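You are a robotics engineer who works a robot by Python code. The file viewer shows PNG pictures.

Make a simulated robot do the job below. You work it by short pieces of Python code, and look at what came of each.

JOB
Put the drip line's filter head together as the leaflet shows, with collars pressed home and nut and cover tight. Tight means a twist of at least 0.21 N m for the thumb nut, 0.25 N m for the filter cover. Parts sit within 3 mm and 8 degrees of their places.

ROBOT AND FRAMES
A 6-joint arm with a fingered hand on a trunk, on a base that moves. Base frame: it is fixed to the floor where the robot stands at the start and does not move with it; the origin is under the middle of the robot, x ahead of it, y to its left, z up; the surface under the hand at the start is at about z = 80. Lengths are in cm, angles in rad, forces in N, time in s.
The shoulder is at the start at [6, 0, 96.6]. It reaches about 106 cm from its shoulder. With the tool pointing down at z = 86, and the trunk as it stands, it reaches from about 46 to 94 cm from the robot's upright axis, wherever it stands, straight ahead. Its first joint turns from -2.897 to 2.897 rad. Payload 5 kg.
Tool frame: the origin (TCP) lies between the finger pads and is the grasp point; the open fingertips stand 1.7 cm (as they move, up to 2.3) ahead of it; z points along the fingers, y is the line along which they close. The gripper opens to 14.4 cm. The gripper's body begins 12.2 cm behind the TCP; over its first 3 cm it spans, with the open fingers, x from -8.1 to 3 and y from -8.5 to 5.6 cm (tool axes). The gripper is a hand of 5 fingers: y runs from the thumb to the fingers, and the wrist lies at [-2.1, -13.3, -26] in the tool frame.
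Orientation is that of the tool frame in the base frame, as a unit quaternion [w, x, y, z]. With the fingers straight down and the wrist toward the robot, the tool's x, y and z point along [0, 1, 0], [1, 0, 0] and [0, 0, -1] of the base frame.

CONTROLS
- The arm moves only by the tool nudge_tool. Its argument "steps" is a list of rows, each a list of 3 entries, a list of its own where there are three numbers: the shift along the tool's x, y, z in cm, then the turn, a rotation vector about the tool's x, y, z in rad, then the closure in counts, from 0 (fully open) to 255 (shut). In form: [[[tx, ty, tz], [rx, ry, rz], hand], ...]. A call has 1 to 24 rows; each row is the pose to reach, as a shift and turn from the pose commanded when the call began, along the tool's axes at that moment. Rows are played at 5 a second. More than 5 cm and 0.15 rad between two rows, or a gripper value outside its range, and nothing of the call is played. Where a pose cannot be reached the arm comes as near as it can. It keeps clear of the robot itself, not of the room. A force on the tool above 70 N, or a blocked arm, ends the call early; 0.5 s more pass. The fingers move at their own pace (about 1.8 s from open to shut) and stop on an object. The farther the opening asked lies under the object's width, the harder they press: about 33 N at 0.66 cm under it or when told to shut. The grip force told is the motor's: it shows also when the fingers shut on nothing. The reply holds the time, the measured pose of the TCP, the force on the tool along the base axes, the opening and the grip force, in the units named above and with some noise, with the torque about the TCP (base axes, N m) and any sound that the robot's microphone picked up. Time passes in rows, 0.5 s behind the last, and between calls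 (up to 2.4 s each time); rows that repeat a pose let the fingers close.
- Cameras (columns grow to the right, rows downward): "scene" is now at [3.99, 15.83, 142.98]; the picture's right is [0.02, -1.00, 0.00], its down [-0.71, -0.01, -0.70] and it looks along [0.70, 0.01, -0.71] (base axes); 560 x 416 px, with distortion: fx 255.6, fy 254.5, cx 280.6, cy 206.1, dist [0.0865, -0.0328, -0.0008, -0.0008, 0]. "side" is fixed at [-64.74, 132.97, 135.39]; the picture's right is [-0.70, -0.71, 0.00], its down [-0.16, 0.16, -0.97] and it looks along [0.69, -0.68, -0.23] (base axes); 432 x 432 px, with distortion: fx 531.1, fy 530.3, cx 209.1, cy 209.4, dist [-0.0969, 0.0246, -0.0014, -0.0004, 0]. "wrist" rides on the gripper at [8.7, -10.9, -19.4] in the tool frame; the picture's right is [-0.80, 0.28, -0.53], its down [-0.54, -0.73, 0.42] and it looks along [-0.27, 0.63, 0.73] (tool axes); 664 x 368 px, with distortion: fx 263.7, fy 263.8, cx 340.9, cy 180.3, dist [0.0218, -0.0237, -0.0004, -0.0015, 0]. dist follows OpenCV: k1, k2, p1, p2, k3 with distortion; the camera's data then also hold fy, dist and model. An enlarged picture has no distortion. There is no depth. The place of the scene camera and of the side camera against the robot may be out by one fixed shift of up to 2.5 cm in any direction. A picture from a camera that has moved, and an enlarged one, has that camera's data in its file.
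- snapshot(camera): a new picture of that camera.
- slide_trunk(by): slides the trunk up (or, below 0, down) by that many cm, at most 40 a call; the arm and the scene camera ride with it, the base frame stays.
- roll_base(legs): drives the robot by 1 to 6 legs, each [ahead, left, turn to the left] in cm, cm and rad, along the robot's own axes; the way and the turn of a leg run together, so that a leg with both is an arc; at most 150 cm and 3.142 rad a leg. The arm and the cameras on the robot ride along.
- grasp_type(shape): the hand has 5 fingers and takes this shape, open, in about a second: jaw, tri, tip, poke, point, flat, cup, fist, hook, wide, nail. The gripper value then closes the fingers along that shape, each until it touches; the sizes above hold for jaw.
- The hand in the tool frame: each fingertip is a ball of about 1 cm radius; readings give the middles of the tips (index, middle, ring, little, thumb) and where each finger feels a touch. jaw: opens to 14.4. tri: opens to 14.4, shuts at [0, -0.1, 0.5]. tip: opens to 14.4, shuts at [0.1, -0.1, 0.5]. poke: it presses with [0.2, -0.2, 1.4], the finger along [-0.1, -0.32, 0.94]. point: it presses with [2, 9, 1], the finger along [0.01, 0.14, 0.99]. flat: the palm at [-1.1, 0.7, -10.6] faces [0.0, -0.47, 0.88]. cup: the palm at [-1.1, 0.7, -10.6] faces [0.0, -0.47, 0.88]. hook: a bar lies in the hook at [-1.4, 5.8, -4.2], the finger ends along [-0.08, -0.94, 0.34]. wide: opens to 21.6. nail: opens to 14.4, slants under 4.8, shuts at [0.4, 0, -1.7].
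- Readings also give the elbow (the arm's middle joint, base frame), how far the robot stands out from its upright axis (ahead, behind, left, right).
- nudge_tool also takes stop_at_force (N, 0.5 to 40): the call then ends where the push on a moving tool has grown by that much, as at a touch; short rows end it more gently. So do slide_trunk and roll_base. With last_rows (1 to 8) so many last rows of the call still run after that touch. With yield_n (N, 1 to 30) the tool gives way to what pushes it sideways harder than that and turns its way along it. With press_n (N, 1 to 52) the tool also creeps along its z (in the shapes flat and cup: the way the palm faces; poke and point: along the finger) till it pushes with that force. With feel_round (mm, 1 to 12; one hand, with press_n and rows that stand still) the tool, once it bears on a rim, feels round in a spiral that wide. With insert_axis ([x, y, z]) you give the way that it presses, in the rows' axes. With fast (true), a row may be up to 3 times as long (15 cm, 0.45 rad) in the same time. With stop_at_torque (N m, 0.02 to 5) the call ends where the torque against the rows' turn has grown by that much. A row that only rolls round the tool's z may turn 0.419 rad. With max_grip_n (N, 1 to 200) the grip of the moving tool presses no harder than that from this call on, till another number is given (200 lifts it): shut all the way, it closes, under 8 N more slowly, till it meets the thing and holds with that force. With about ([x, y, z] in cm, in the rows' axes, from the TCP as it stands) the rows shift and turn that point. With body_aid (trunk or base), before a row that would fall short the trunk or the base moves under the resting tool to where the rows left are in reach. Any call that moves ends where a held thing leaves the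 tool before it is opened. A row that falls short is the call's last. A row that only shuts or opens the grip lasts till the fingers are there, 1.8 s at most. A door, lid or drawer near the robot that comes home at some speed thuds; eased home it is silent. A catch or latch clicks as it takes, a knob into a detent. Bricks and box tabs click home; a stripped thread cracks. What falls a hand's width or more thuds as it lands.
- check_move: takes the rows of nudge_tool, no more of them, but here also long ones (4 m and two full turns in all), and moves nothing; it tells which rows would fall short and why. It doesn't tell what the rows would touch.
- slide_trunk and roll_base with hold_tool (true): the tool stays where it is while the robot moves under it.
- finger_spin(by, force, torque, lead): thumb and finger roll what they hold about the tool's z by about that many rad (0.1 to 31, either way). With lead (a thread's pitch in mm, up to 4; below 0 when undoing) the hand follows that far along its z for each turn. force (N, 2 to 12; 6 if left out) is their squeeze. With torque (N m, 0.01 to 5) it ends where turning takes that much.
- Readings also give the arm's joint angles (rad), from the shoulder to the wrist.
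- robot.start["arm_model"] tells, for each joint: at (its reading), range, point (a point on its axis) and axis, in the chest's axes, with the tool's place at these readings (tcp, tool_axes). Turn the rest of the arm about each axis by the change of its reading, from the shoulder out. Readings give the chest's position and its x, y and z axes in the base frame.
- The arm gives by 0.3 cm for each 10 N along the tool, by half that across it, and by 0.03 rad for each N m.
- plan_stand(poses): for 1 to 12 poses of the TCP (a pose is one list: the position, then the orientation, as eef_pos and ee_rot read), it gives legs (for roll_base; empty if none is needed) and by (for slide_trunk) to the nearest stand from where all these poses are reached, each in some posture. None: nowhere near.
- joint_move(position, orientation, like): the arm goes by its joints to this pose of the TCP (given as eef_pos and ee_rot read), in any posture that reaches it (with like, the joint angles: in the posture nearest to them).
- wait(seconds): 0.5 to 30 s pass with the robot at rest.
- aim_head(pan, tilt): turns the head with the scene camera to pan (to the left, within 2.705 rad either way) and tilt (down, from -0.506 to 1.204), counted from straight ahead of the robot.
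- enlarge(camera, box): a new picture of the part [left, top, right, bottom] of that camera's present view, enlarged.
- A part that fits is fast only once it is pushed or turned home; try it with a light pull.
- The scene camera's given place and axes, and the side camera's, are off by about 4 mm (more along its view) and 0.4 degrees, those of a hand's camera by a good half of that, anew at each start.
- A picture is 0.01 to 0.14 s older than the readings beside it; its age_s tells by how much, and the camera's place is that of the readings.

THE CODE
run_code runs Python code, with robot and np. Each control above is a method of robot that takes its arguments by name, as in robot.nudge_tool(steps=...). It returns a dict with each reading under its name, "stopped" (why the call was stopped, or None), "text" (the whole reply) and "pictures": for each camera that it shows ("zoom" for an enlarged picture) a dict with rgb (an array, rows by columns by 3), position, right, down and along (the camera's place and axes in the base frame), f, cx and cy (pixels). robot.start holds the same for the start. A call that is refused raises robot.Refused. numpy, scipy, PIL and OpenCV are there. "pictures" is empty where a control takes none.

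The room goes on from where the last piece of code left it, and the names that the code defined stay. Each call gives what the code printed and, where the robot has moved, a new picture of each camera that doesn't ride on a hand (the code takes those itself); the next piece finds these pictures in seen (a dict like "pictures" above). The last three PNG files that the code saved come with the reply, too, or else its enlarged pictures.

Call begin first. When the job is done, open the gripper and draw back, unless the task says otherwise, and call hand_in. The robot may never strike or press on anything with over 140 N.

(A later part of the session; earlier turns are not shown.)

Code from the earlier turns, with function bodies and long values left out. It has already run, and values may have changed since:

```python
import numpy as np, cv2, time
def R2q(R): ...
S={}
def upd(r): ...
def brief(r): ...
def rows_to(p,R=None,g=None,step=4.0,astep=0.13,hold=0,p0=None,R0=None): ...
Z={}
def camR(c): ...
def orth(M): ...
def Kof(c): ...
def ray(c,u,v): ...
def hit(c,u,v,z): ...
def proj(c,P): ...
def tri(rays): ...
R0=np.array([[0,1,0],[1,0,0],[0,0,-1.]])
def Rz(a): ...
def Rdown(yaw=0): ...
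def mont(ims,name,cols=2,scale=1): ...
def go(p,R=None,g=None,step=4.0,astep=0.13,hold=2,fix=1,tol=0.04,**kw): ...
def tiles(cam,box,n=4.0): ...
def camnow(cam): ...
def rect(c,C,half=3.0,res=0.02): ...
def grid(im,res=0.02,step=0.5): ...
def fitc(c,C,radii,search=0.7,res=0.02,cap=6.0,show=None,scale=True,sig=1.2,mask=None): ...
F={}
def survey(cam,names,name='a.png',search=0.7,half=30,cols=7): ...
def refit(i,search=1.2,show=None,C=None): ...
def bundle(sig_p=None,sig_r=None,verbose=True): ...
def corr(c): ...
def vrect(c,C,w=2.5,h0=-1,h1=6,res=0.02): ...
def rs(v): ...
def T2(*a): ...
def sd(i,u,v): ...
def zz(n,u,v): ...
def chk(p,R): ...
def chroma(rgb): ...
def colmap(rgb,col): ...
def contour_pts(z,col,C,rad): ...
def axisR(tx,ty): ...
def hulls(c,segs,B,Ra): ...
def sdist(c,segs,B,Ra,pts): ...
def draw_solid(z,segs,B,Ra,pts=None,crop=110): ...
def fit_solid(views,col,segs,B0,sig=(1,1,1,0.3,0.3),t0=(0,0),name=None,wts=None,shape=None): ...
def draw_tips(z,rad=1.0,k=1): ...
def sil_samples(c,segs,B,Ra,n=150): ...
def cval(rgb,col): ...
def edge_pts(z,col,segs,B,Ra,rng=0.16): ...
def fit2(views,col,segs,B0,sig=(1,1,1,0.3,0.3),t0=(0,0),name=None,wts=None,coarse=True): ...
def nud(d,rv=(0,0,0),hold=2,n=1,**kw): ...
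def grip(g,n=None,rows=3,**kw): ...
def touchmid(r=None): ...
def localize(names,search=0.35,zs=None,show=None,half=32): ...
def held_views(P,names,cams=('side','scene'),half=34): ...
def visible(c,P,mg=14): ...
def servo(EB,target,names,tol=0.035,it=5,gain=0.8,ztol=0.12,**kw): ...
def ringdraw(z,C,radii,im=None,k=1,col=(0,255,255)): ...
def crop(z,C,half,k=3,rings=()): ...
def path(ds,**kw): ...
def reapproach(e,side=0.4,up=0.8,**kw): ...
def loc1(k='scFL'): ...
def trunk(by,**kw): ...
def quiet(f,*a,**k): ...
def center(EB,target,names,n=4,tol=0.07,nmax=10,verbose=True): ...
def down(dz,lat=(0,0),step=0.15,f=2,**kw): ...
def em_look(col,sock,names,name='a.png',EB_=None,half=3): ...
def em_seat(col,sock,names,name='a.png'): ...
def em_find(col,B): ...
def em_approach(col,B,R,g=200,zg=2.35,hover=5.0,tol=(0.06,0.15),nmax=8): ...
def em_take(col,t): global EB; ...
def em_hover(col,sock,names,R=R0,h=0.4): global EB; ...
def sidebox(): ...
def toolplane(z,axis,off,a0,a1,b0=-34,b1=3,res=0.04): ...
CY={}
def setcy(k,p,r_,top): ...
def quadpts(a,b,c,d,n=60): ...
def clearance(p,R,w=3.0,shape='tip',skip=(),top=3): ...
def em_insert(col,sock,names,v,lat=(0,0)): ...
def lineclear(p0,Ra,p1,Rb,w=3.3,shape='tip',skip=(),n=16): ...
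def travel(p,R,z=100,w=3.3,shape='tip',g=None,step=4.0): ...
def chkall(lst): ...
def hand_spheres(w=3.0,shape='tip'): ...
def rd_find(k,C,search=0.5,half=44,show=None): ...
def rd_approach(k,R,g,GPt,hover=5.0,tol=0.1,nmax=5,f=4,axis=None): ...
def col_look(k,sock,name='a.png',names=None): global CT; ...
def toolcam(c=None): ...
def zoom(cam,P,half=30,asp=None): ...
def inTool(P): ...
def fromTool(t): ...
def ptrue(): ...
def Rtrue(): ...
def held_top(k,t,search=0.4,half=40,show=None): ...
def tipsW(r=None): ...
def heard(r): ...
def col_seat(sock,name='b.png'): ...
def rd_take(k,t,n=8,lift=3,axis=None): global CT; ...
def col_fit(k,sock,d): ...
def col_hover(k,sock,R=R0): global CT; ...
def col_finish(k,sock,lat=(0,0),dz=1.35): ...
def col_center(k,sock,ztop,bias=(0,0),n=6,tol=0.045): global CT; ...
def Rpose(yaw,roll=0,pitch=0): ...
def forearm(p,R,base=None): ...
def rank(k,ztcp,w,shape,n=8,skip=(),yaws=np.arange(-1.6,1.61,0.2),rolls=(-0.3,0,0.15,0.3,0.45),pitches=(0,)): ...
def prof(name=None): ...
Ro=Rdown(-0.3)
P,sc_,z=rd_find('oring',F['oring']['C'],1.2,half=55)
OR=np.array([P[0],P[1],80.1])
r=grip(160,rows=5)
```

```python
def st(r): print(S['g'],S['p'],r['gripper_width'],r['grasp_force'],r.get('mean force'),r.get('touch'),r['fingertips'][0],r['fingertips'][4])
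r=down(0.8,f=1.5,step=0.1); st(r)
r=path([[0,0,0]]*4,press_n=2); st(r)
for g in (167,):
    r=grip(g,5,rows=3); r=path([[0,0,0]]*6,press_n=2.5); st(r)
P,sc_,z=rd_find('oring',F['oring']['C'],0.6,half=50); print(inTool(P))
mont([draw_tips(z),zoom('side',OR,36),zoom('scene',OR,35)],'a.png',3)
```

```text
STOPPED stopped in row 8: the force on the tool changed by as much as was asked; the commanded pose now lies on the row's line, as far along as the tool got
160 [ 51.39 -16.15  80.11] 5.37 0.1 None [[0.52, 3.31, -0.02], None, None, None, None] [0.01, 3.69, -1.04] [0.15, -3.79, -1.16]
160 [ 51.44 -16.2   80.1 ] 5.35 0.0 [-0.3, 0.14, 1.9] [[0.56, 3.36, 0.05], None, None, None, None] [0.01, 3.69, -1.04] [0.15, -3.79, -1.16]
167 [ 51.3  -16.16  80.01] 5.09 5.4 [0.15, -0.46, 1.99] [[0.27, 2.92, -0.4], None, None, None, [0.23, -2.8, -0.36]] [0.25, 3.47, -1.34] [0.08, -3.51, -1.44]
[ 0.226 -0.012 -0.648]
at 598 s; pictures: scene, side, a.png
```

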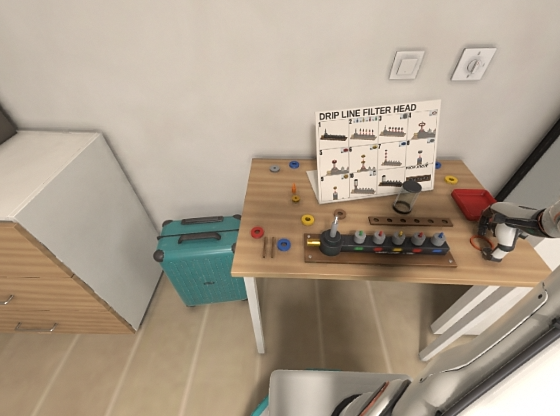

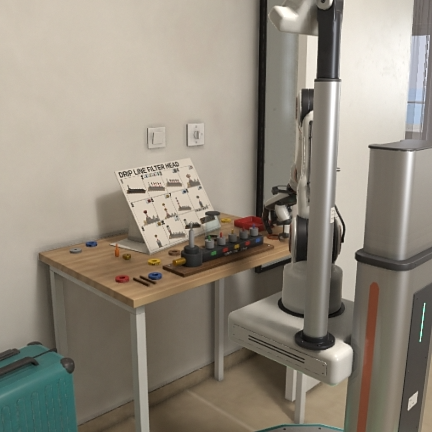

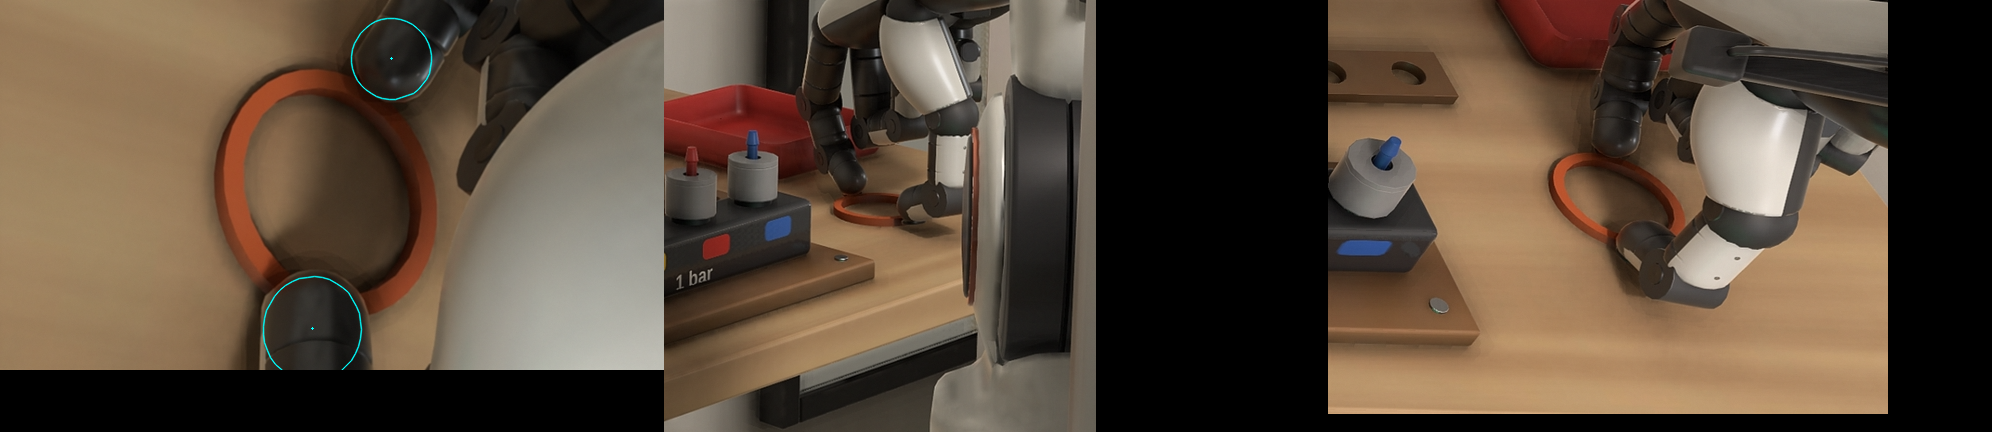

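```python
r=grip(255,5,rows=3,press_n=2.5); st(r)
r=path([[0,0,0.15*i] for i in range(1,11)]+[[0,0,1.5]]*2); st(r); print(r['stopped'],heard(r))
CT=np.array([0.22,0,-0.62]); t,sc_,z,P=held_top('oring',CT,half=50); print(t,sc_,P)
mont([dict(rgb=ringdraw(z,P,[2.42,2.9])),zoom('side',P,36),zoom('scene',P,35)],'a.png',3)
```

```text
255 [ 51.3  -16.16  80.01] 5.09 4.8 [0.3, -0.69, 2.29] [[0.32, 2.88, -0.37], None, None, None, [0.2, -2.97, -0.38]] [0.25, 3.47, -1.34] [0.08, -3.51, -1.44]
255 [ 51.38 -16.14  81.41] 5.08 5.1 [-0.06, -0.18, 0.17] [[0.39, 2.92, -0.27], None, None, None, [0.2, -2.91, -0.36]] [0.25, 3.47, -1.34] [0.26, -3.38, -1.51]
None []
[ 0.265  0.011 -0.62 ] 0.9598424488630277 [ 51.408 -15.845  82.12 ]
at 602 s; pictures: scene, side, a.png
```

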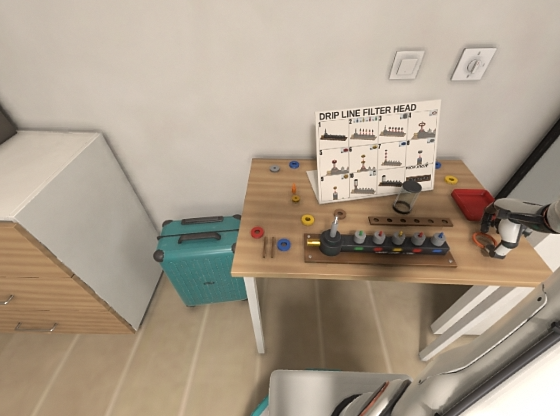

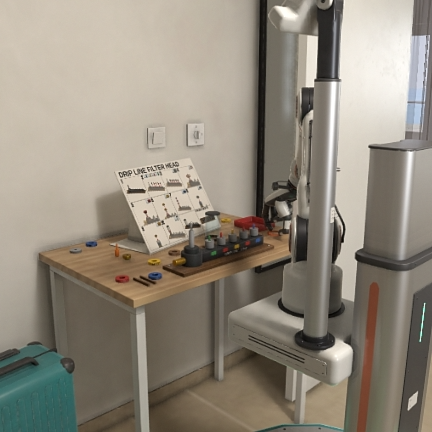

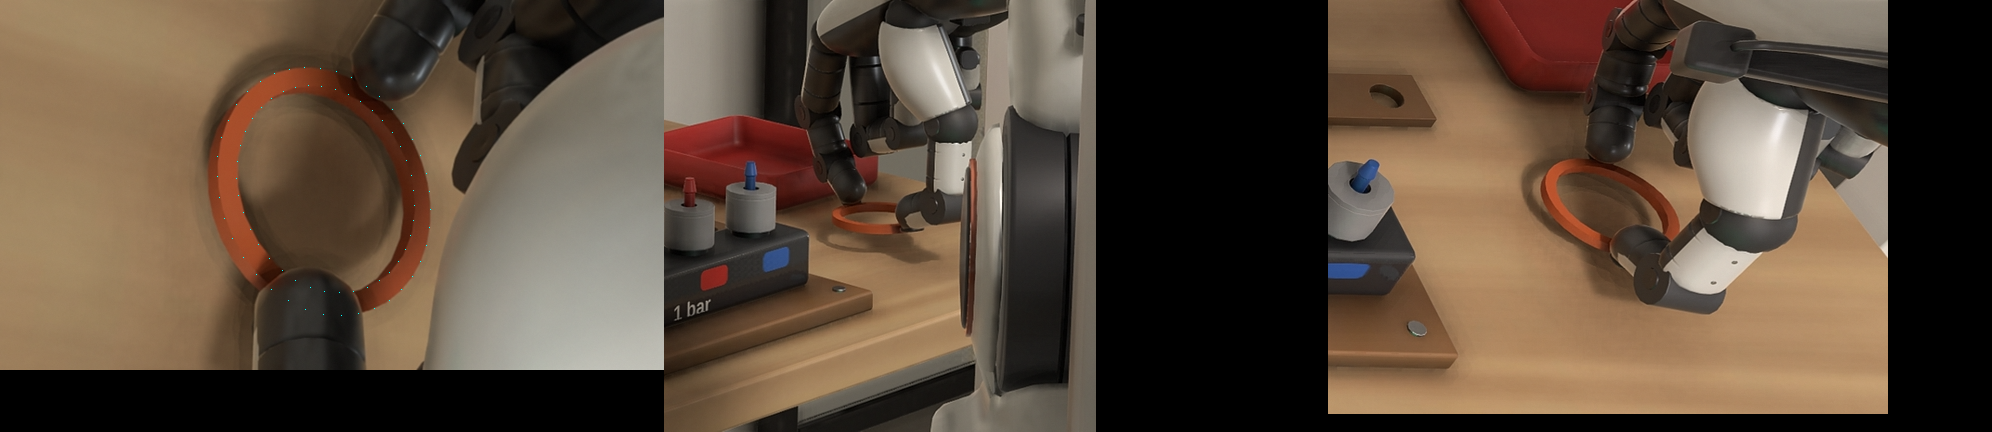

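```python
cd=corr(Z['d'])
SC=[hit(cd,u/1.8,v/1.8,80.75) for u,v in ((111,91),(975,111),(994,192),(110,172))]; print(np.array(SC))
print(hit(cd,992/1.8,206/1.8,80.1),hit(cd,111/1.8,185/1.8,80.1))
for y_ in (-6,-7,-8):
    for yaw in (-0.2,0,0.2): print(y_,yaw,clearance([58.9,y_,81.75],Rdown(yaw),6.8,'tri'))
```

```text
[[ 61.503  14.052  80.75 ]
 [ 61.138 -10.95   80.75 ]
 [ 58.018 -10.809  80.75 ]
 [ 58.341  14.1    80.75 ]]
[ 58.064 -10.919  80.1  ] [58.425 14.056 80.1  ]
-6 -0.2 [('board', -0.3), ('mani', 1.7), ('s5', 3.7)]
-6 0 [('board', -0.3), ('mani', 2.2), ('cover', 2.8)]
-6 0.2 [('board', 0.5), ('cover', 1.7), ('mani', 3.1)]
-7 -0.2 [('board', -0.2), ('mani', 2.2), ('s5', 4.4)]
-7 0 [('board', 0.5), ('mani', 2.9), ('cover', 3.8)]
-7 0.2 [('board', 1.4), ('cover', 2.7), ('mani', 3.9)]
-8 -0.2 [('board', 0.6), ('mani', 2.9), ('tray', 4.3)]
-8 0 [('board', 1.4), ('mani', 3.7), ('tray', 4.5)]
-8 0.2 [('board', 2.3), ('cover', 3.7), ('mani', 4.7)]
at 602 s; pictures: none, as the robot has not moved
```

```python
Rs=Rdown(0.2); RS=np.array([59.62,-7.2,81.21])
r=nud([0,0,4],n=5,hold=0)
r=go(RS-Rs@CT+[0,0,4.5],Rs,fix=0,step=1.2,astep=0.05); st(r)
r=go(RS-Rs@CT+[0,0,0.9],Rs,fix=0,step=0.8,stop_at_force=2); st(r)
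t,sc_,z,P=held_top('oring',CT,half=50); print(t,sc_,P)
mont([dict(rgb=ringdraw(z,P,[2.42,2.9])),zoom('side',P,36),zoom('scene',P,35)],'a.png',3)
```

```text
255 [59.63 -7.29 85.  ] 5.08 5.3 [0.08, 0.56, 0.07] [[0.26, 2.92, -0.25], None, None, None, [0.18, -2.83, -0.41]] [0.25, 3.47, -1.34] [0.26, -3.38, -1.51]
255 [59.58 -7.49 81.58] 5.08 4.8 [0.33, -0.32, -0.09] [[0.32, 2.91, -0.37], None, None, None, [0.12, -2.9, -0.43]] [0.25, 3.47, -1.34] [0.07, -3.53, -1.45]
[ 0.197  0.005 -0.62 ] 0.9151170871343022 [59.563 -7.223 82.119]
at 608 s; pictures: scene, side, a.png
```

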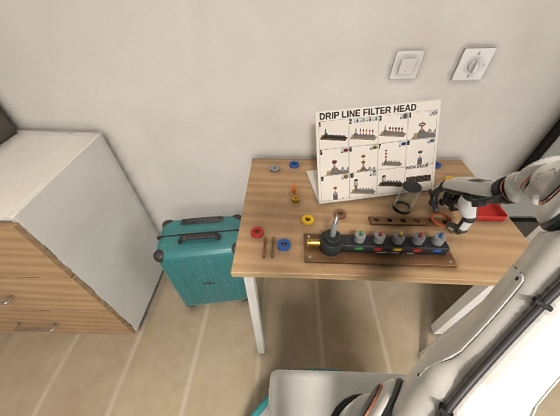

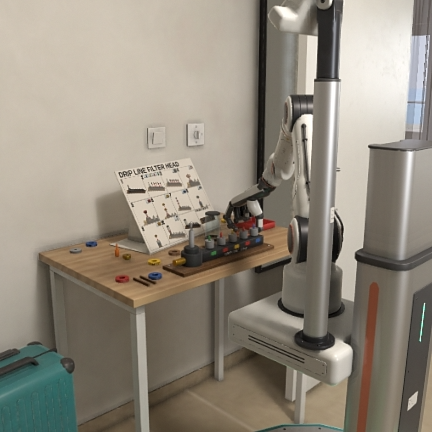

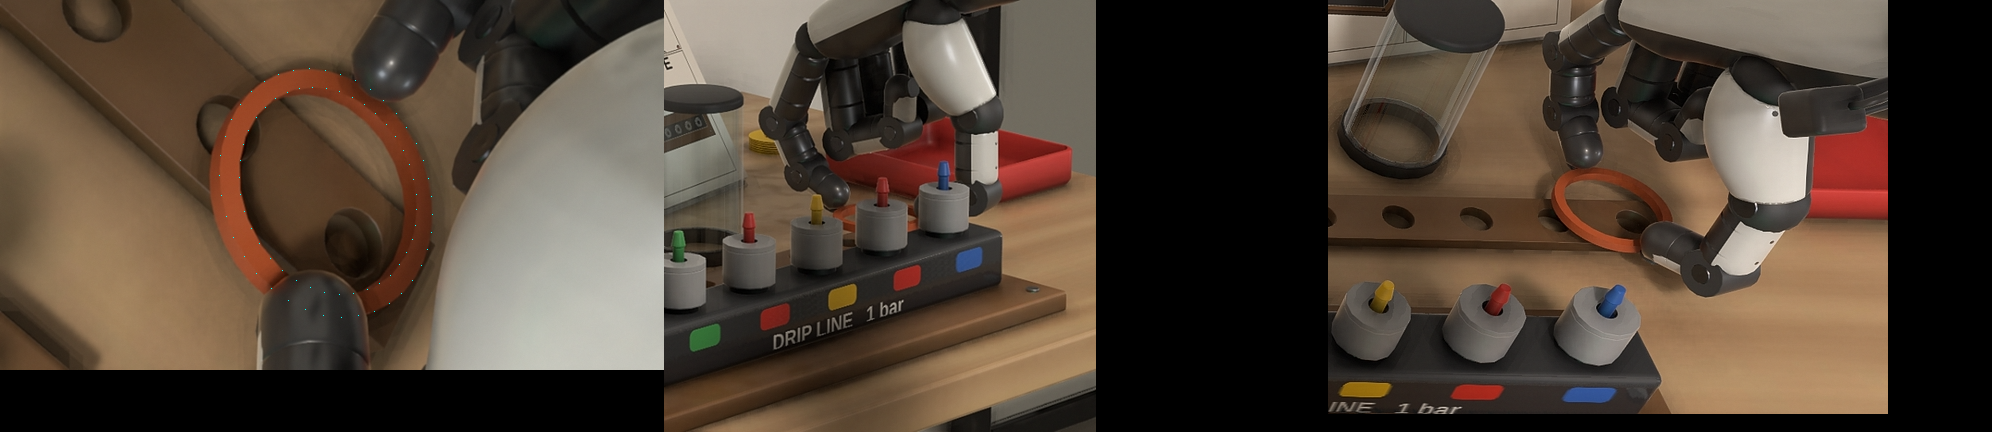

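```python
r=down(1.15,f=1.2,step=0.1); st(r)
r=grip(156,rows=4); st(r)
r=nud([0,0,5],n=6); r=go([59.6,-7.2,89],Rs,fix=0)
r=upd(robot.grasp_type(shape='tri')); r=grip(135,rows=8); print(r['gripper_width'])
F['oring']['C']=RS.copy(); P,sc_,z=rd_find('oring',RS,0.9,half=50); print(P,sc_); F['oring']['C']=P
mont([dict(rgb=ringdraw(z,P,[2.42,2.9])),zoom('scene',P,35)],'a.png',2)
```

```text
STOPPED stopped in row 10: the force on the tool changed by as much as was asked; the commanded pose now lies on the row's line, as far along as the tool got
255 [59.61 -7.33 80.8 ] 5.07 5.4 None [[0.27, 2.79, -0.24], None, None, None, [0.24, -2.96, -0.39]] [0.25, 3.47, -1.34] [0.07, -3.53, -1.45]
156 [59.63 -7.33 80.84] 5.62 0.0 [0.31, -0.01, 0.88] [[0.32, 2.86, -0.38], None, None, None, [0.2, -2.86, -0.51]] [0.1, 3.61, -0.79] [-0.01, -3.87, -0.93]
6.84
[59.369 -7.067 81.21 ] 1.4495622306202243
at 618 s; pictures: scene, side, a.png
```

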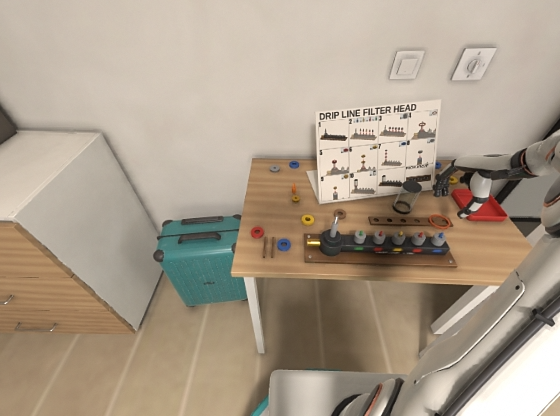

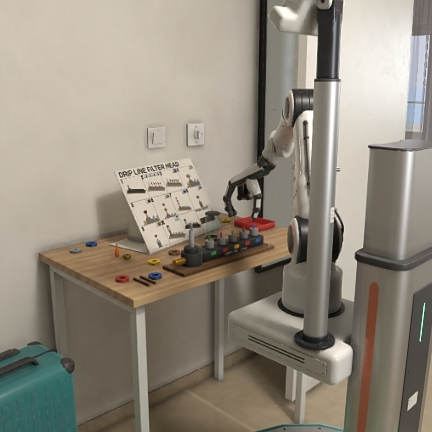

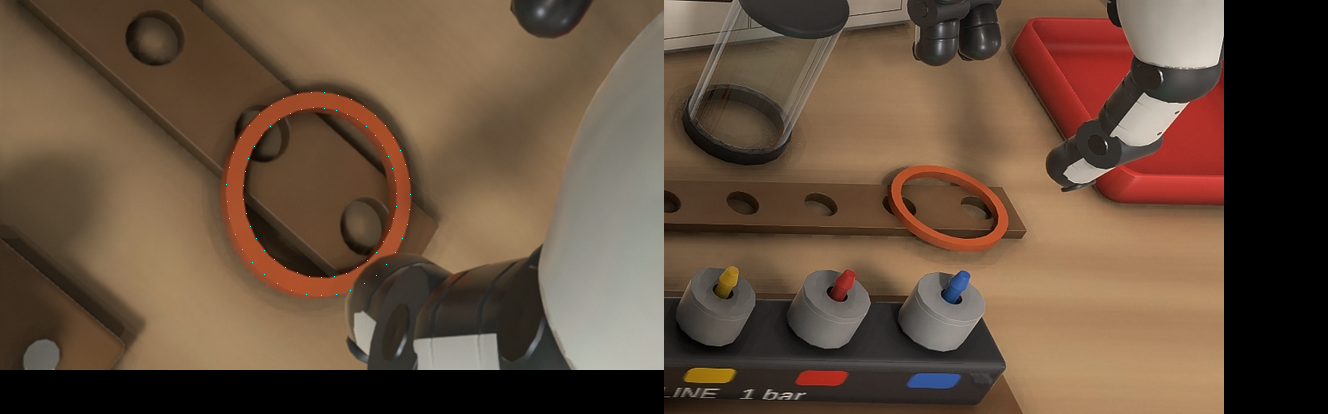

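```python
Rs=Rdown(0.15); print(clearance([59.4,-7.07,81.75],Rs,6.8,'tri'))
t=rd_approach('oring',Rs,135,[-0.03,0.0,0.85],hover=3,f=2.5)
if t is not None:
    r=down(0.5,f=1.2,step=0.08); st(r)
    r=path([[0,0,0.08]]*3); st(r)
    t=inTool(rd_find('oring',F['oring']['C'],0.5,half=50)[0]); print(t)
    r=grip(255,5,rows=5); st(r)
    r=path([[0,0,0.15*i] for i in range(1,11)]+[[0,0,1.5]]*2); st(r)
    t,sc_,z,P=held_top('oring',t,half=50); print(t,sc_,P); CT=t
    mont([dict(rgb=ringdraw(z,P,[2.42,2.9])),zoom('side',P,36),zoom('scene',P,35)],'b.png',3)
```

```text
[('board', 1.4), ('cover', 2.9), ('mani', 3.9)]
hover [59.261 -7.184 81.21 ] [-0.109 -0.117  0.   ] 1.29
 in tool [-0.184  0.085  0.838] 1.32
 in tool [-0.026  0.071  0.932] 1.28
STOPPED stopped in row 7: the force on the tool changed by as much as was asked; the commanded pose now lies on the row's line, as far along as the tool got
135 [59.43 -7.16 81.77] 6.84 0.1 None [None, None, None, None, [0.51, -5.14, 1.73]] [1.14, 4.42, 0.67] [-0.02, -4.64, 0.45]
135 [59.37 -7.15 81.86] 6.83 0.0 [0.33, -0.24, -0.08] None [1.14, 4.42, 0.67] [0.02, -4.48, 0.42]
[-0.025 -0.017  0.618]
255 [59.37 -7.16 81.88] 5.05 4.6 [0.2, -0.23, 0.08] [[0.96, 2.58, 0.64], [-1.03, 2.53, 0.67], None, None, [-0.18, -2.87, 0.6]] [1.21, 3.4, 0.65] [0.0, -3.75, 0.36]
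255 [59.44 -7.17 83.36] 5.05 5.6 [-0.29, 0.09, -0.23] [[0.86, 2.61, 0.53], [-1.11, 2.58, 0.71], None, None, [-0.18, -2.87, 0.58]] [1.21, 3.4, 0.65] [-0.12, -3.81, 0.43]
[-0.081 -0.01   0.618] 0.9997952198429689 [59.395 -7.187 82.585]
at 629 s; pictures: scene, side, a.png, b.png
```

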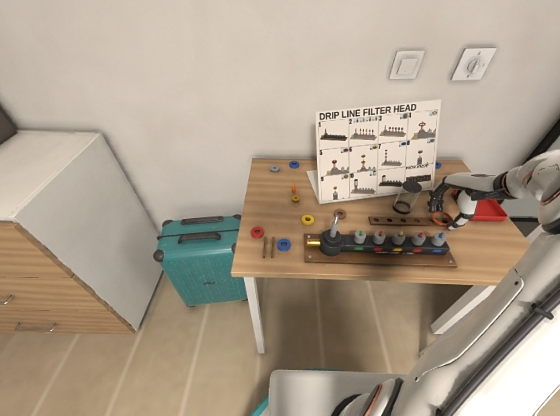

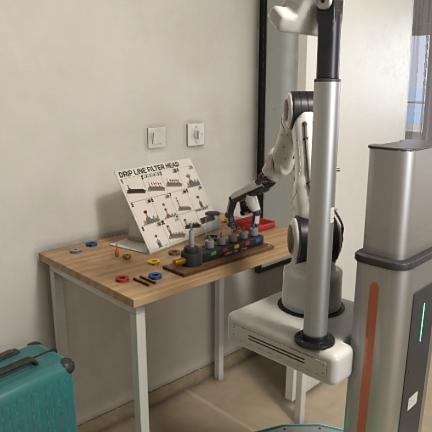

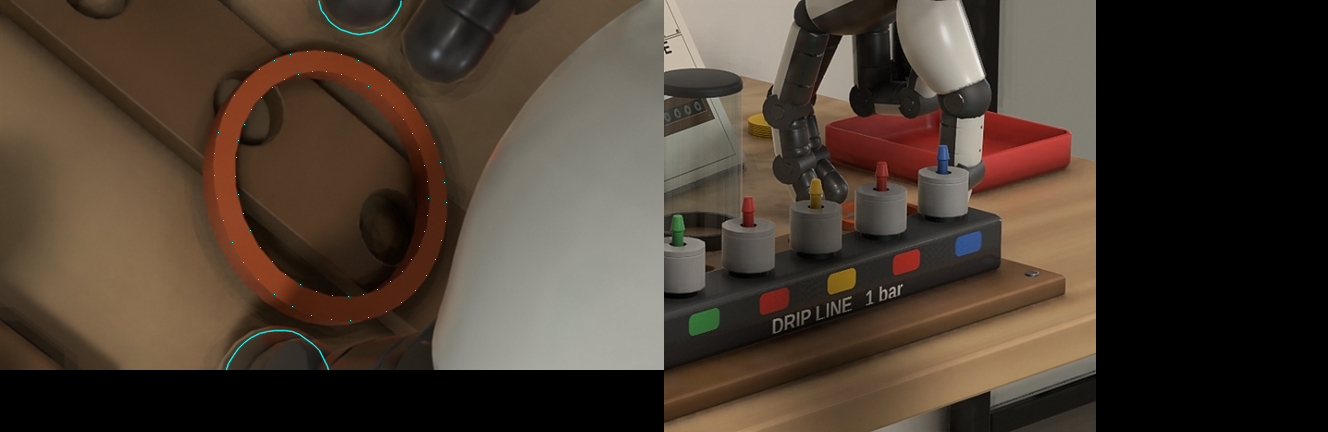

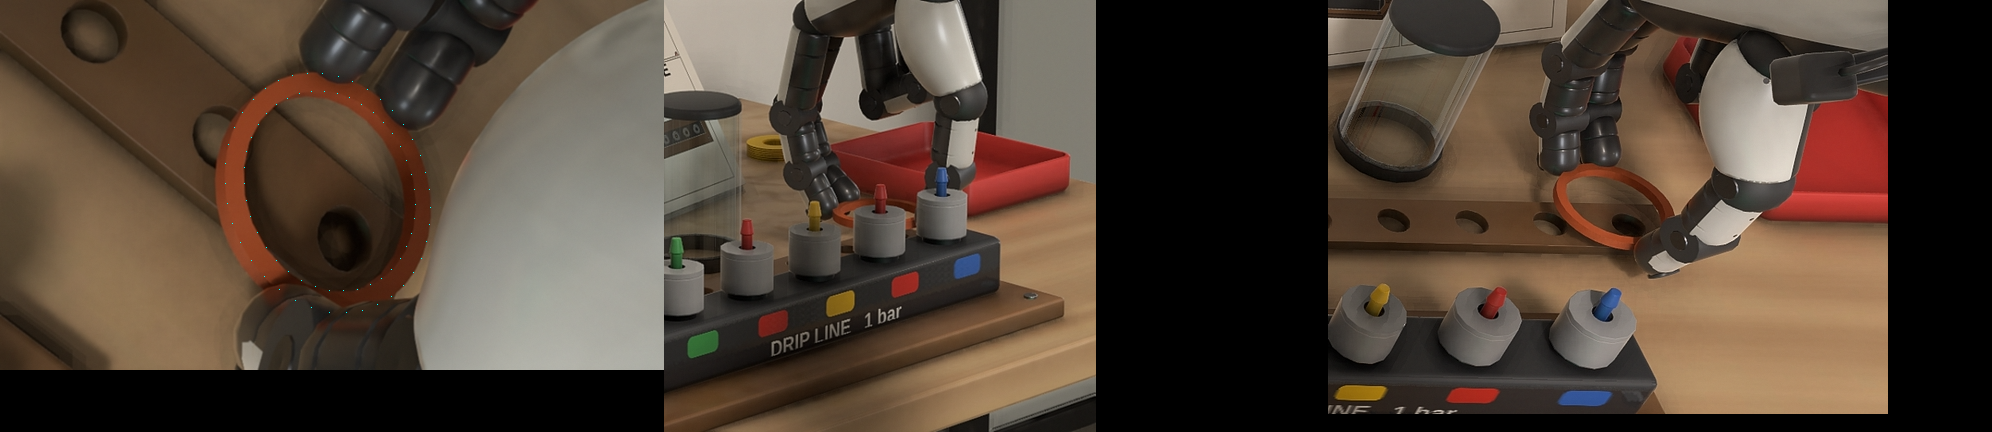

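```python
print([clearance([48.67,28.24,z_],R0,5.1,'tri',top=2) for z_ in (95,92,89,86.6)])
r=go([59.4,-7.2,94],fix=0,step=2,hold=0); r=go([55,8,99],R0,fix=0,step=2.5,hold=0)
r=go([48.7,28.3,98.5],R0,fix=0,step=2.5); st(r)
LOCF=['scFL','scNL','yel1','blue1','red']
z=zoom('wrist',[48.67,28.24,91],70); z['D']=localize(LOCF)
z2=zoom('wrist',[48.67,28.24,86.8],40); z2['D']=S['D']; z3=zoom('wrist',[48.67,28.24,94.7],30); z3['D']=S['D']
show=[]
print('neck',fitc(z2,[48.67,28.24,86.8],[2.2],search=0.4,show=show)); print('rod',fitc(z3,[48.67,28.24,94.7],[0.33],search=0.3,show=show)); print('shoulder',fitc(z2,[48.67,28.24,85.2],[3.2],search=0.4,show=show))
mont([z,z2,z3],'a.png',2); mont(show,'b.png',3,2)
```

```text
[[('rod', 2.1), ('post', 2.7)], [('post', 1.8), ('rod', 2.1)], [('neck', 1.1), ('post', 1.8)], [('shoulder', -0.1), ('neck', 0.2)]]
255 [48.4  28.42 98.5 ] 4.95 4.7 [-0.28, 0.99, 0.03] [[0.85, 2.59, 0.57], [-1.16, 2.61, 0.58], None, None, [-0.09, -2.94, 0.7]] [1.21, 3.4, 0.65] [0.01, -3.8, 0.37]
loc [('scFL', [0.1, 0.0], np.float64(2.0)), ('scNL', [0.1, 0.02], np.float64(1.8)), ('yel1', [0.12, -0.01], np.float64(1.4)), ('blue1', [0.09, 0.02], np.float64(1.4)), ('red', [0.13, 0.05], np.float64(1.2))] D [ 0.066  0.004  0.065  0.001 -0.    -0.001] res 1.0
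neck (array([48.685, 28.352, 86.8  ]), np.float64(1.0439126972590738), np.float64(0.9379998078179612))
rod (array([48.639, 28.289, 94.7  ]), np.float64(0.9648620483575027), np.float64(0.9713317042821485))
shoulder (array([48.735, 28.191, 85.2  ]), np.float64(0.9979652161058155), np.float64(0.7289129492321494))
at 635 s; pictures: scene, side, a.png, b.png
```

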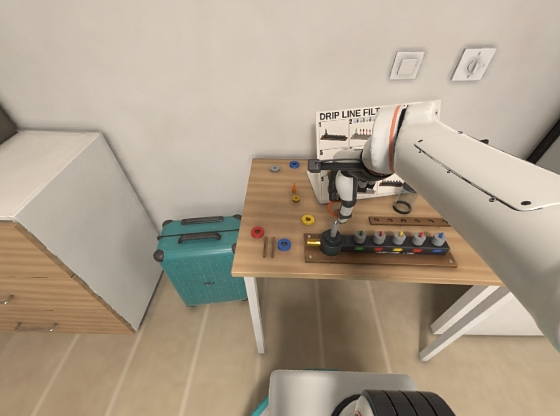

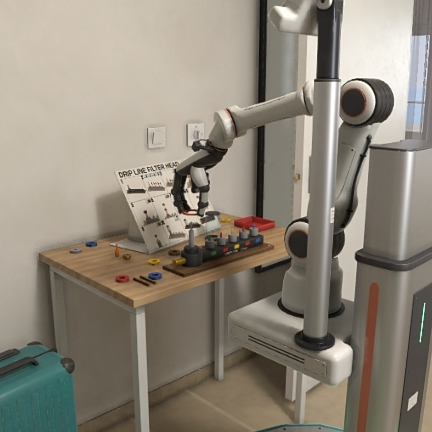

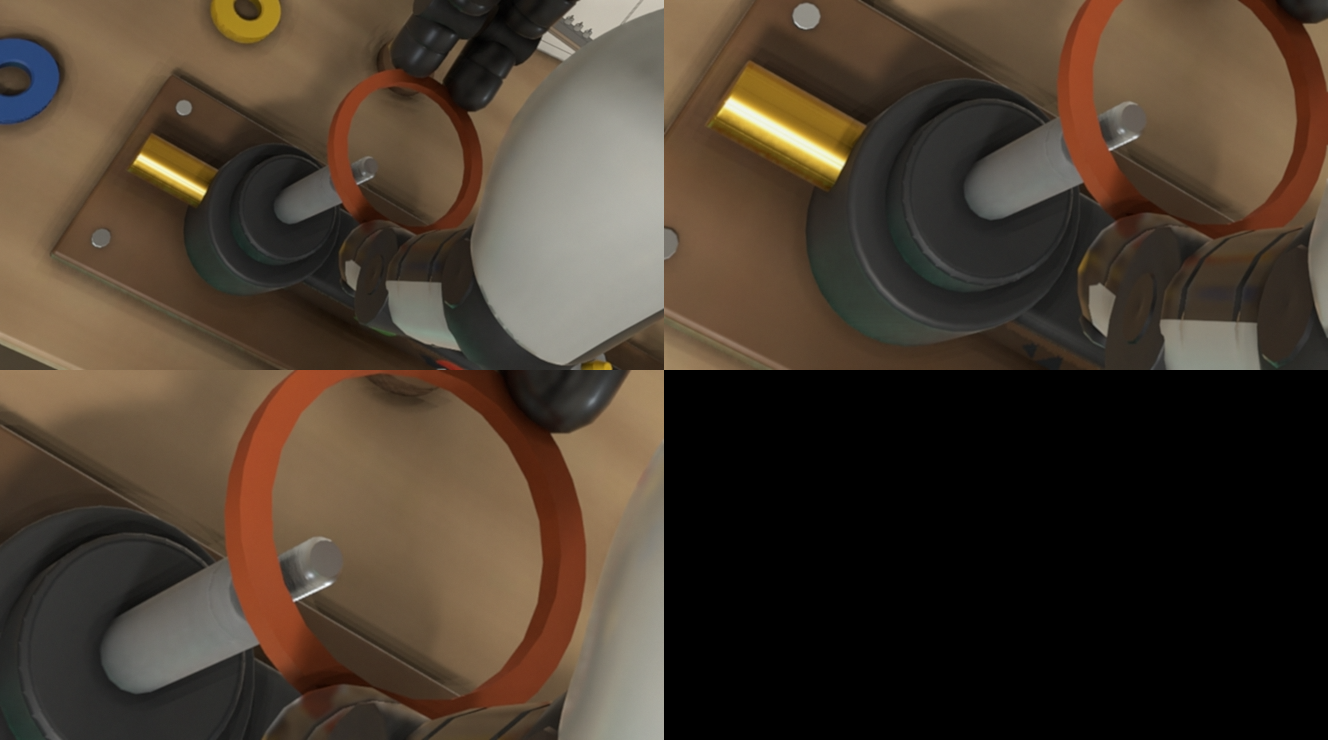

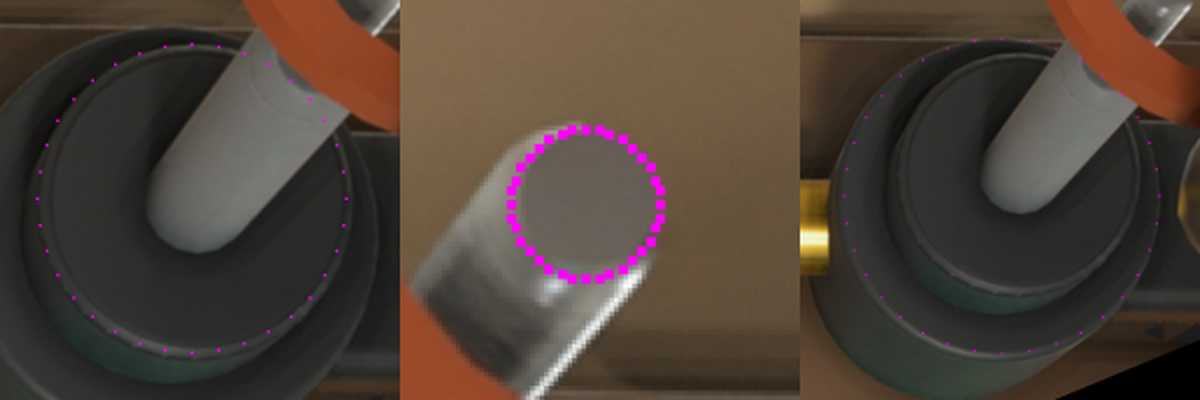

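```python
PX=np.array([48.66,28.26]); F['post']=dict(C=np.array([*PX,86.8]),radii=[2.3])
def post_look(k,name='a.png',th=0.48,half=4.0,zh=50):
    t,sc_,z,P=held_top(k,CT,search=0.3,half=zh); quiet(localize,LOCF); z['D']=S['D']
    top=ptrue()+Rtrue()@t; print('top',top,'rel',top[:2]-PX,'in tool',t,round(sc_,2),'F',S['r'].get('mean force') or S['r']['ft_force'])
    zs_=zoom('side',top,36); zc=zoom('scene',top,35)
    rings=[(top,F[k]['radii']),(top-[0,0,th],F[k]['radii'][-1:])]
    mont([crop(q,top-[0,0,0.5],half,rings=rings) for q in (z,zs_,zc)],name,3,0.8)
    return top,t
def post_center(k,ztop,n=5,tol=0.06,zh=50,bias=(0,0),lift=0.15):
    cmd=np.zeros(3); bs=[]; tgt=np.array([*(PX+bias),ztop])
    for i in range(n+1):
        t,sc_,z,P=held_top(k,CT,search=0.3,half=zh); quiet(localize,LOCF); cur=ptrue()+Rtrue()@t; e=tgt-cur
        bs.append(cur-cmd); d=tgt-np.mean(bs[-3:],0)-cmd; print(' err',e,'mean',d,round(sc_,2))
        if (i>=1 and np.linalg.norm(e[:2])<tol and np.linalg.norm(d[:2])<0.05) or i==n: break
        path([d+[0,0,lift],d,d]); cmd+=d
    return e,d
t,sc_,z,P=held_top('oring',CT,half=50); CT=t
e=np.array([*PX,97.5])-(ptrue()+Rtrue()@CT); r=nud([e[0],e[1],0])
r=down(S['p'][2]-CT[2]-88.0,f=2,step=0.6); st(r)
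if not r['stopped']:
    e,d=post_center('oring',87.7); top,t=post_look('oring')
```

```text
255 [48.82 28.36 88.35] 4.95 5.2 [-0.08, -0.09, -0.01] [[1.04, 2.44, 0.68], [-1.11, 2.61, 0.62], None, None, [-0.15, -2.92, 0.74]] [1.15, 3.3, 0.6] [-0.09, -3.69, 0.36]
 err [-0.057 -0.003 -0.065] mean [-0.057 -0.003 -0.065] 0.98
 err [-0.009 -0.003 -0.058] mean [-0.004 -0.002 -0.029] 1.06
top [48.669 28.264 87.757] rel [0.009 0.004] in tool [-0.049 -0.05   0.618] 1.08 F [-0.7, 0.0, -0.2]
at 642 s; pictures: scene, side, a.png
```

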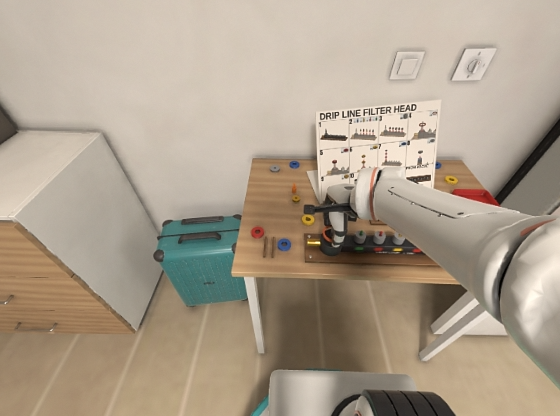

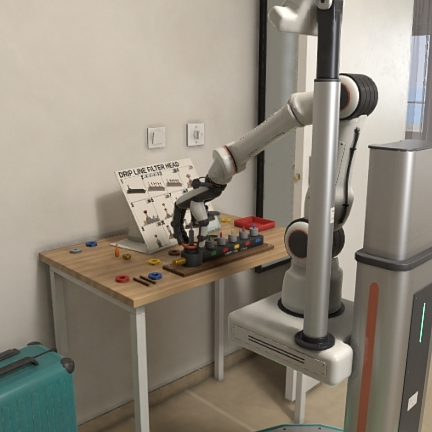

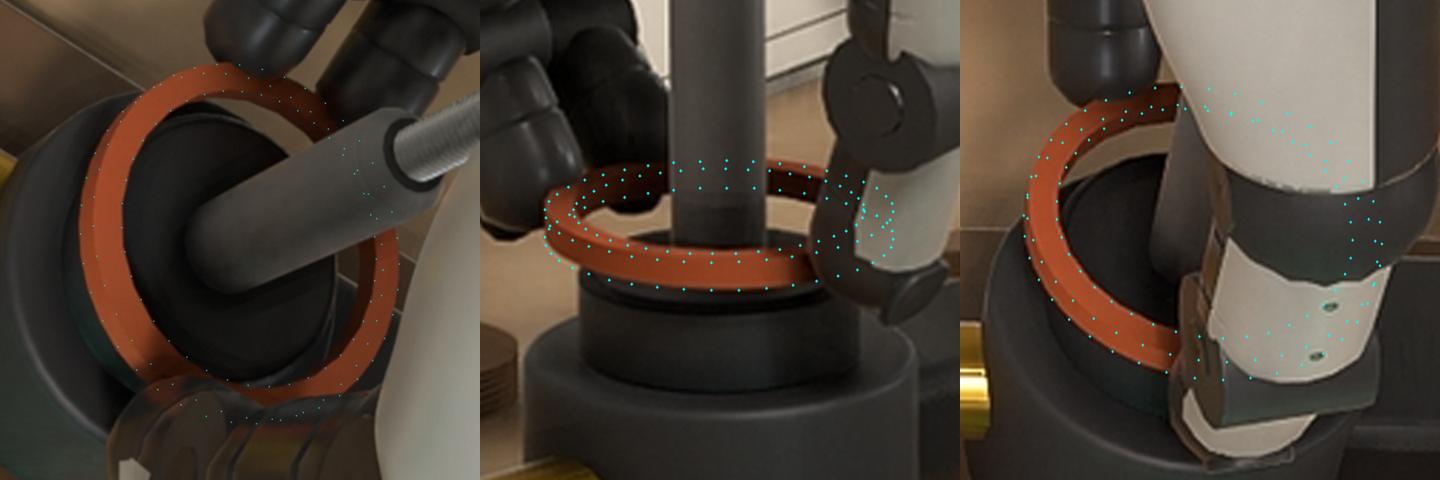

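```python
r=down(2.1,f=1.5,step=0.1); st(r); print(heard(r))
top,t=post_look('oring')
```

```text
STOPPED stopped in row 18: the force on the tool changed by as much as was asked; the commanded pose now lies on the row's line, as far along as the tool got
255 [48.75 28.34 86.62] 4.99 4.9 None [[0.94, 2.53, 0.64], [-0.98, 2.67, 0.76], None, None, [-0.22, -3.01, 0.73]] [1.35, 3.4, 0.57] [0.0, -3.77, 0.31]
[]
top [48.752 28.321 86.098] rel [0.092 0.061] in tool [-0.04  -0.056  0.618] 0.88 F [1.0, 0.1, -0.1]
at 646 s; pictures: scene, side, a.png
```

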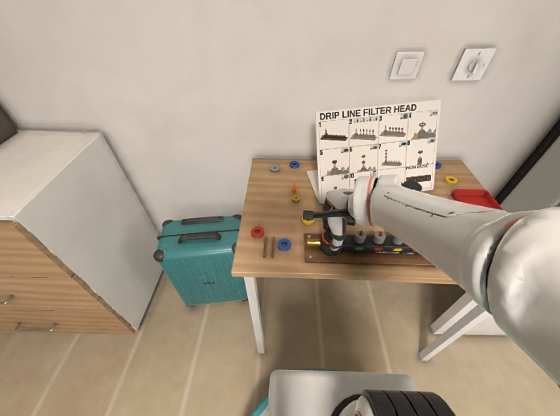

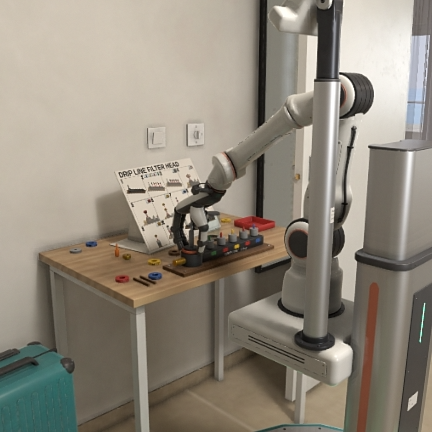

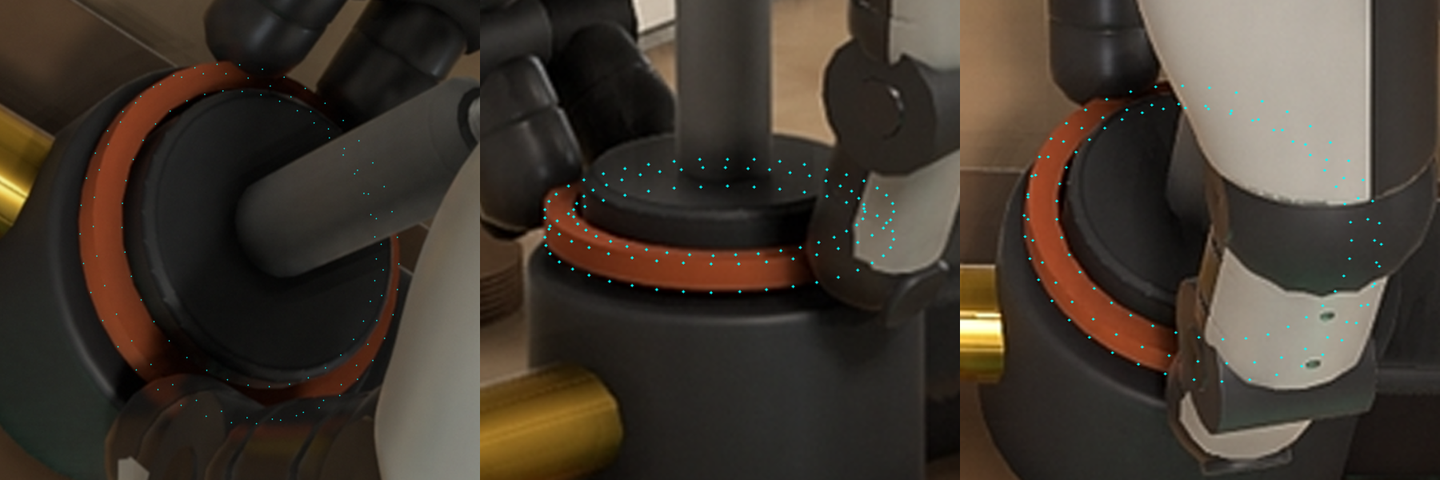

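```python
r=grip(135,rows=4); print(heard(r),r['gripper_width'])
r=nud([0,0,11],n=8,stop_at_force=5); brief(r)
C=np.array([*PX,85.7]); z=zoom('wrist',C,40); z['D']=quiet(localize,LOCF)
print(fitc(z,C,[2.42,2.9],search=0.4,scale=False))
mont([crop(z,C,4.2,rings=[(C,[2.9])]),vrect(zoom('side',C,36),[*PX,84],4.2,-1,5,0.014)],'a.png',2)
```

```text
[] 6.69
t 652.7 p [48.76, 28.4, 97.77] q [0.0, 0.707, 0.707, 0.001] F [0.1, 0.0, -0.3] T [0.01, 0.0, 0.03] w 6.73 gf 0.1 stop None
(array([48.674, 28.274, 85.7  ]), 1, np.float64(1.1554951073233841))
at 653 s; pictures: scene, side, a.png
```

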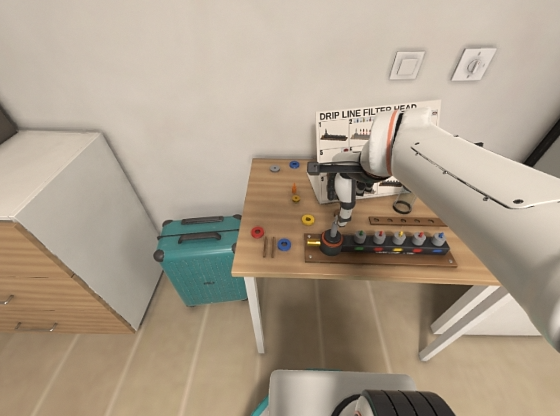

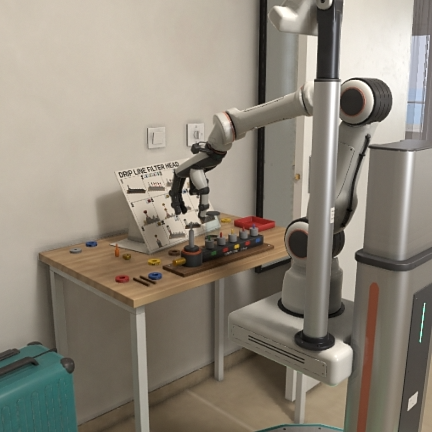

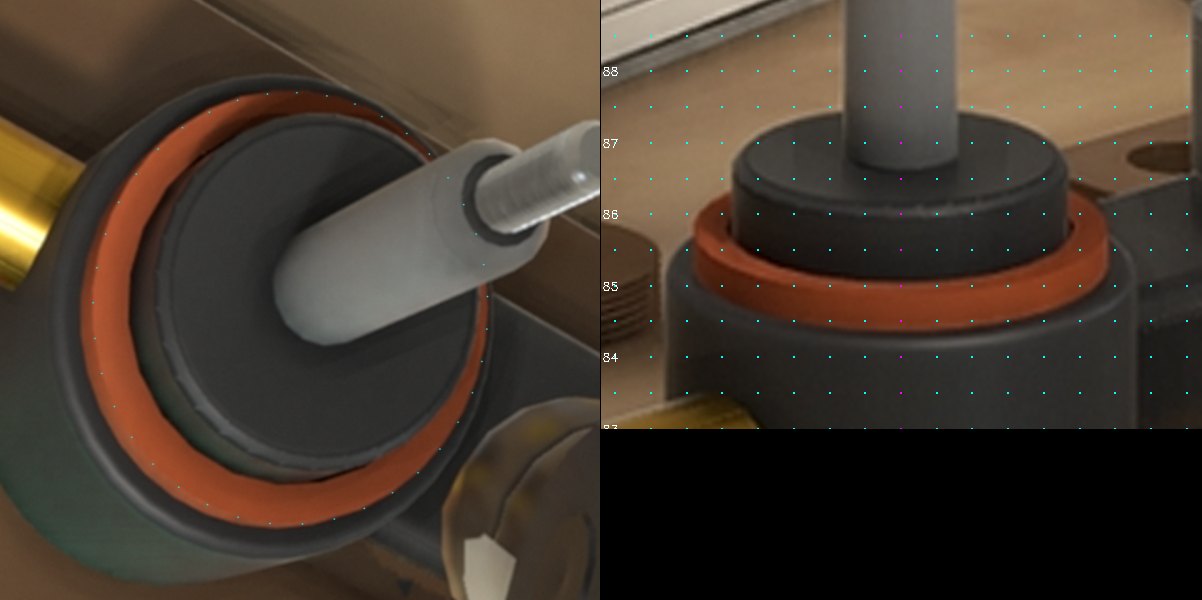

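```python
setcy('neck',PX,2.35,86.85); setcy('oring',PX,2.92,85.75)
for k in ('red','yel1','blue1'):
    print(k,[(round(y_,1),clearance([*F[k]['C'][:2],81.75],Rdown(y_),5.3,'tri',skip=(k,),top=1)[0]) for y_ in np.arange(-1.2,1.3,0.3)])
def disc_pick(k,R,g=160,n=6,up=0.06,hover=4):
    global CT
    t=rd_approach(k,R,g,[-0.03,0.03,F_top[k] if False else 81.75+0.3-F[k]['C'][2]],hover=hover,f=2.5)
    if t is None: return None
    r=down(0.6,f=1.2,step=0.08); print('touch',S['p'],r.get('touch'))
    r=path([[0,0,up]]*3)
    ts=[inTool(rd_find(k,F[k]['C'],0.45)[0])]; t=ts[0]; t[2]=(t[2]+(S['p'][2]-F[k]['C'][2]))/2; print(t)
    r=grip(255,n,rows=5); st(r)
    r=path([[0,0,0.2*i] for i in range(1,11)]+[[0,0,2.0]]*2); st(r); CY.pop(k,None)
    t,sc_,z,P=held_top(k,t,half=44); print(t,sc_); CT=t
    mont([dict(rgb=ringdraw(z,P,F[k]['radii'])),zoom('side',P,36)],'c.png',2)
    return t
```

```text
red [(np.float64(-1.2), ('strip_0_15', 0.9)), (np.float64(-0.9), ('strip_0_15', 1.9)), (np.float64(-0.6), ('strip_0_15', 2.8)), (np.float64(-0.3), ('strip_0_11', 2.4)), (np.float64(0.0), ('strip_0_11', 1.3)), (np.float64(0.3), ('strip_0_11', 0.2)), (np.float64(0.6), ('strip_0_12', -0.6)), (np.float64(0.9), ('strip_0_14', -0.7)), (np.float64(1.2), ('strip_0_15', -0.5))]
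yel1 [(np.float64(-1.2), ('neck', 2.7)), (np.float64(-0.9), ('board', 2.8)), (np.float64(-0.6), ('board', 1.8)), (np.float64(-0.3), ('board', 1.2)), (np.float64(0.0), ('board', 1.1)), (np.float64(0.3), ('board', 1.2)), (np.float64(0.6), ('board', 1.7)), (np.float64(0.9), ('board', 2.5)), (np.float64(1.2), ('board', 3.6))]
blue1 [(np.float64(-1.2), ('strip_1_6', -0.7)), (np.float64(-0.9), ('strip_1_4', -0.7)), (np.float64(-0.6), ('strip_1_3', -0.3)), (np.float64(-0.3), ('strip_1_2', 0.6)), (np.float64(0.0), ('strip_1_15', 1.0)), (np.float64(0.3), ('strip_1_15', -0.1)), (np.float64(0.6), ('strip_1_14', -0.8)), (np.float64(0.9), ('strip_1_12', -0.7)), (np.float64(1.2), ('strip_1_14', -0.8))]
at 653 s; pictures: none, as the robot has not moved
```

```python
r=travel(F['red']['C'],Rdown(-0.4),z=99,shape='tri',w=6.7,g=160); r=go([*F['red']['C'][:2],88],fix=0)
t=disc_pick('red',Rdown(-0.4))
```

```text
hover [54.468 50.128 80.947] [ 0.117 -0.013  0.   ] 1.1
 in tool [-0.054  0.212  1.096] 1.03
 in tool [-0.016  0.109  1.28 ] 0.99
 in tool [-0.041  0.058  1.062] 1.06
STOPPED stopped in row 6: the force on the tool changed by as much as was asked; the commanded pose now lies on the row's line, as far along as the tool got
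touch [54.46 50.04 81.82] None
[-0.016  0.043  0.816]
255 [54.27 50.33 81.92] 2.78 5.0 [0.12, -0.05, 0.64] [[0.87, 1.68, 0.86], [-1.03, 1.69, 0.82], None, None, [-0.2, -2.11, 0.82]] [1.28, 2.29, 0.6] [-0.01, -2.84, 0.36]
255 [54.52 50.17 83.86] 2.39 5.0 [0.31, -0.35, 0.22] [[0.88, 1.07, 0.93], [-1.02, 1.22, 0.91], None, None, [-0.27, -2.34, 1.63]] [1.26, 1.75, 0.55] [0.1, -2.28, 0.42]
[-0.275  0.608  0.815] 0.42453134222700306
at 669 s; pictures: scene, side, a.png, c.png
```

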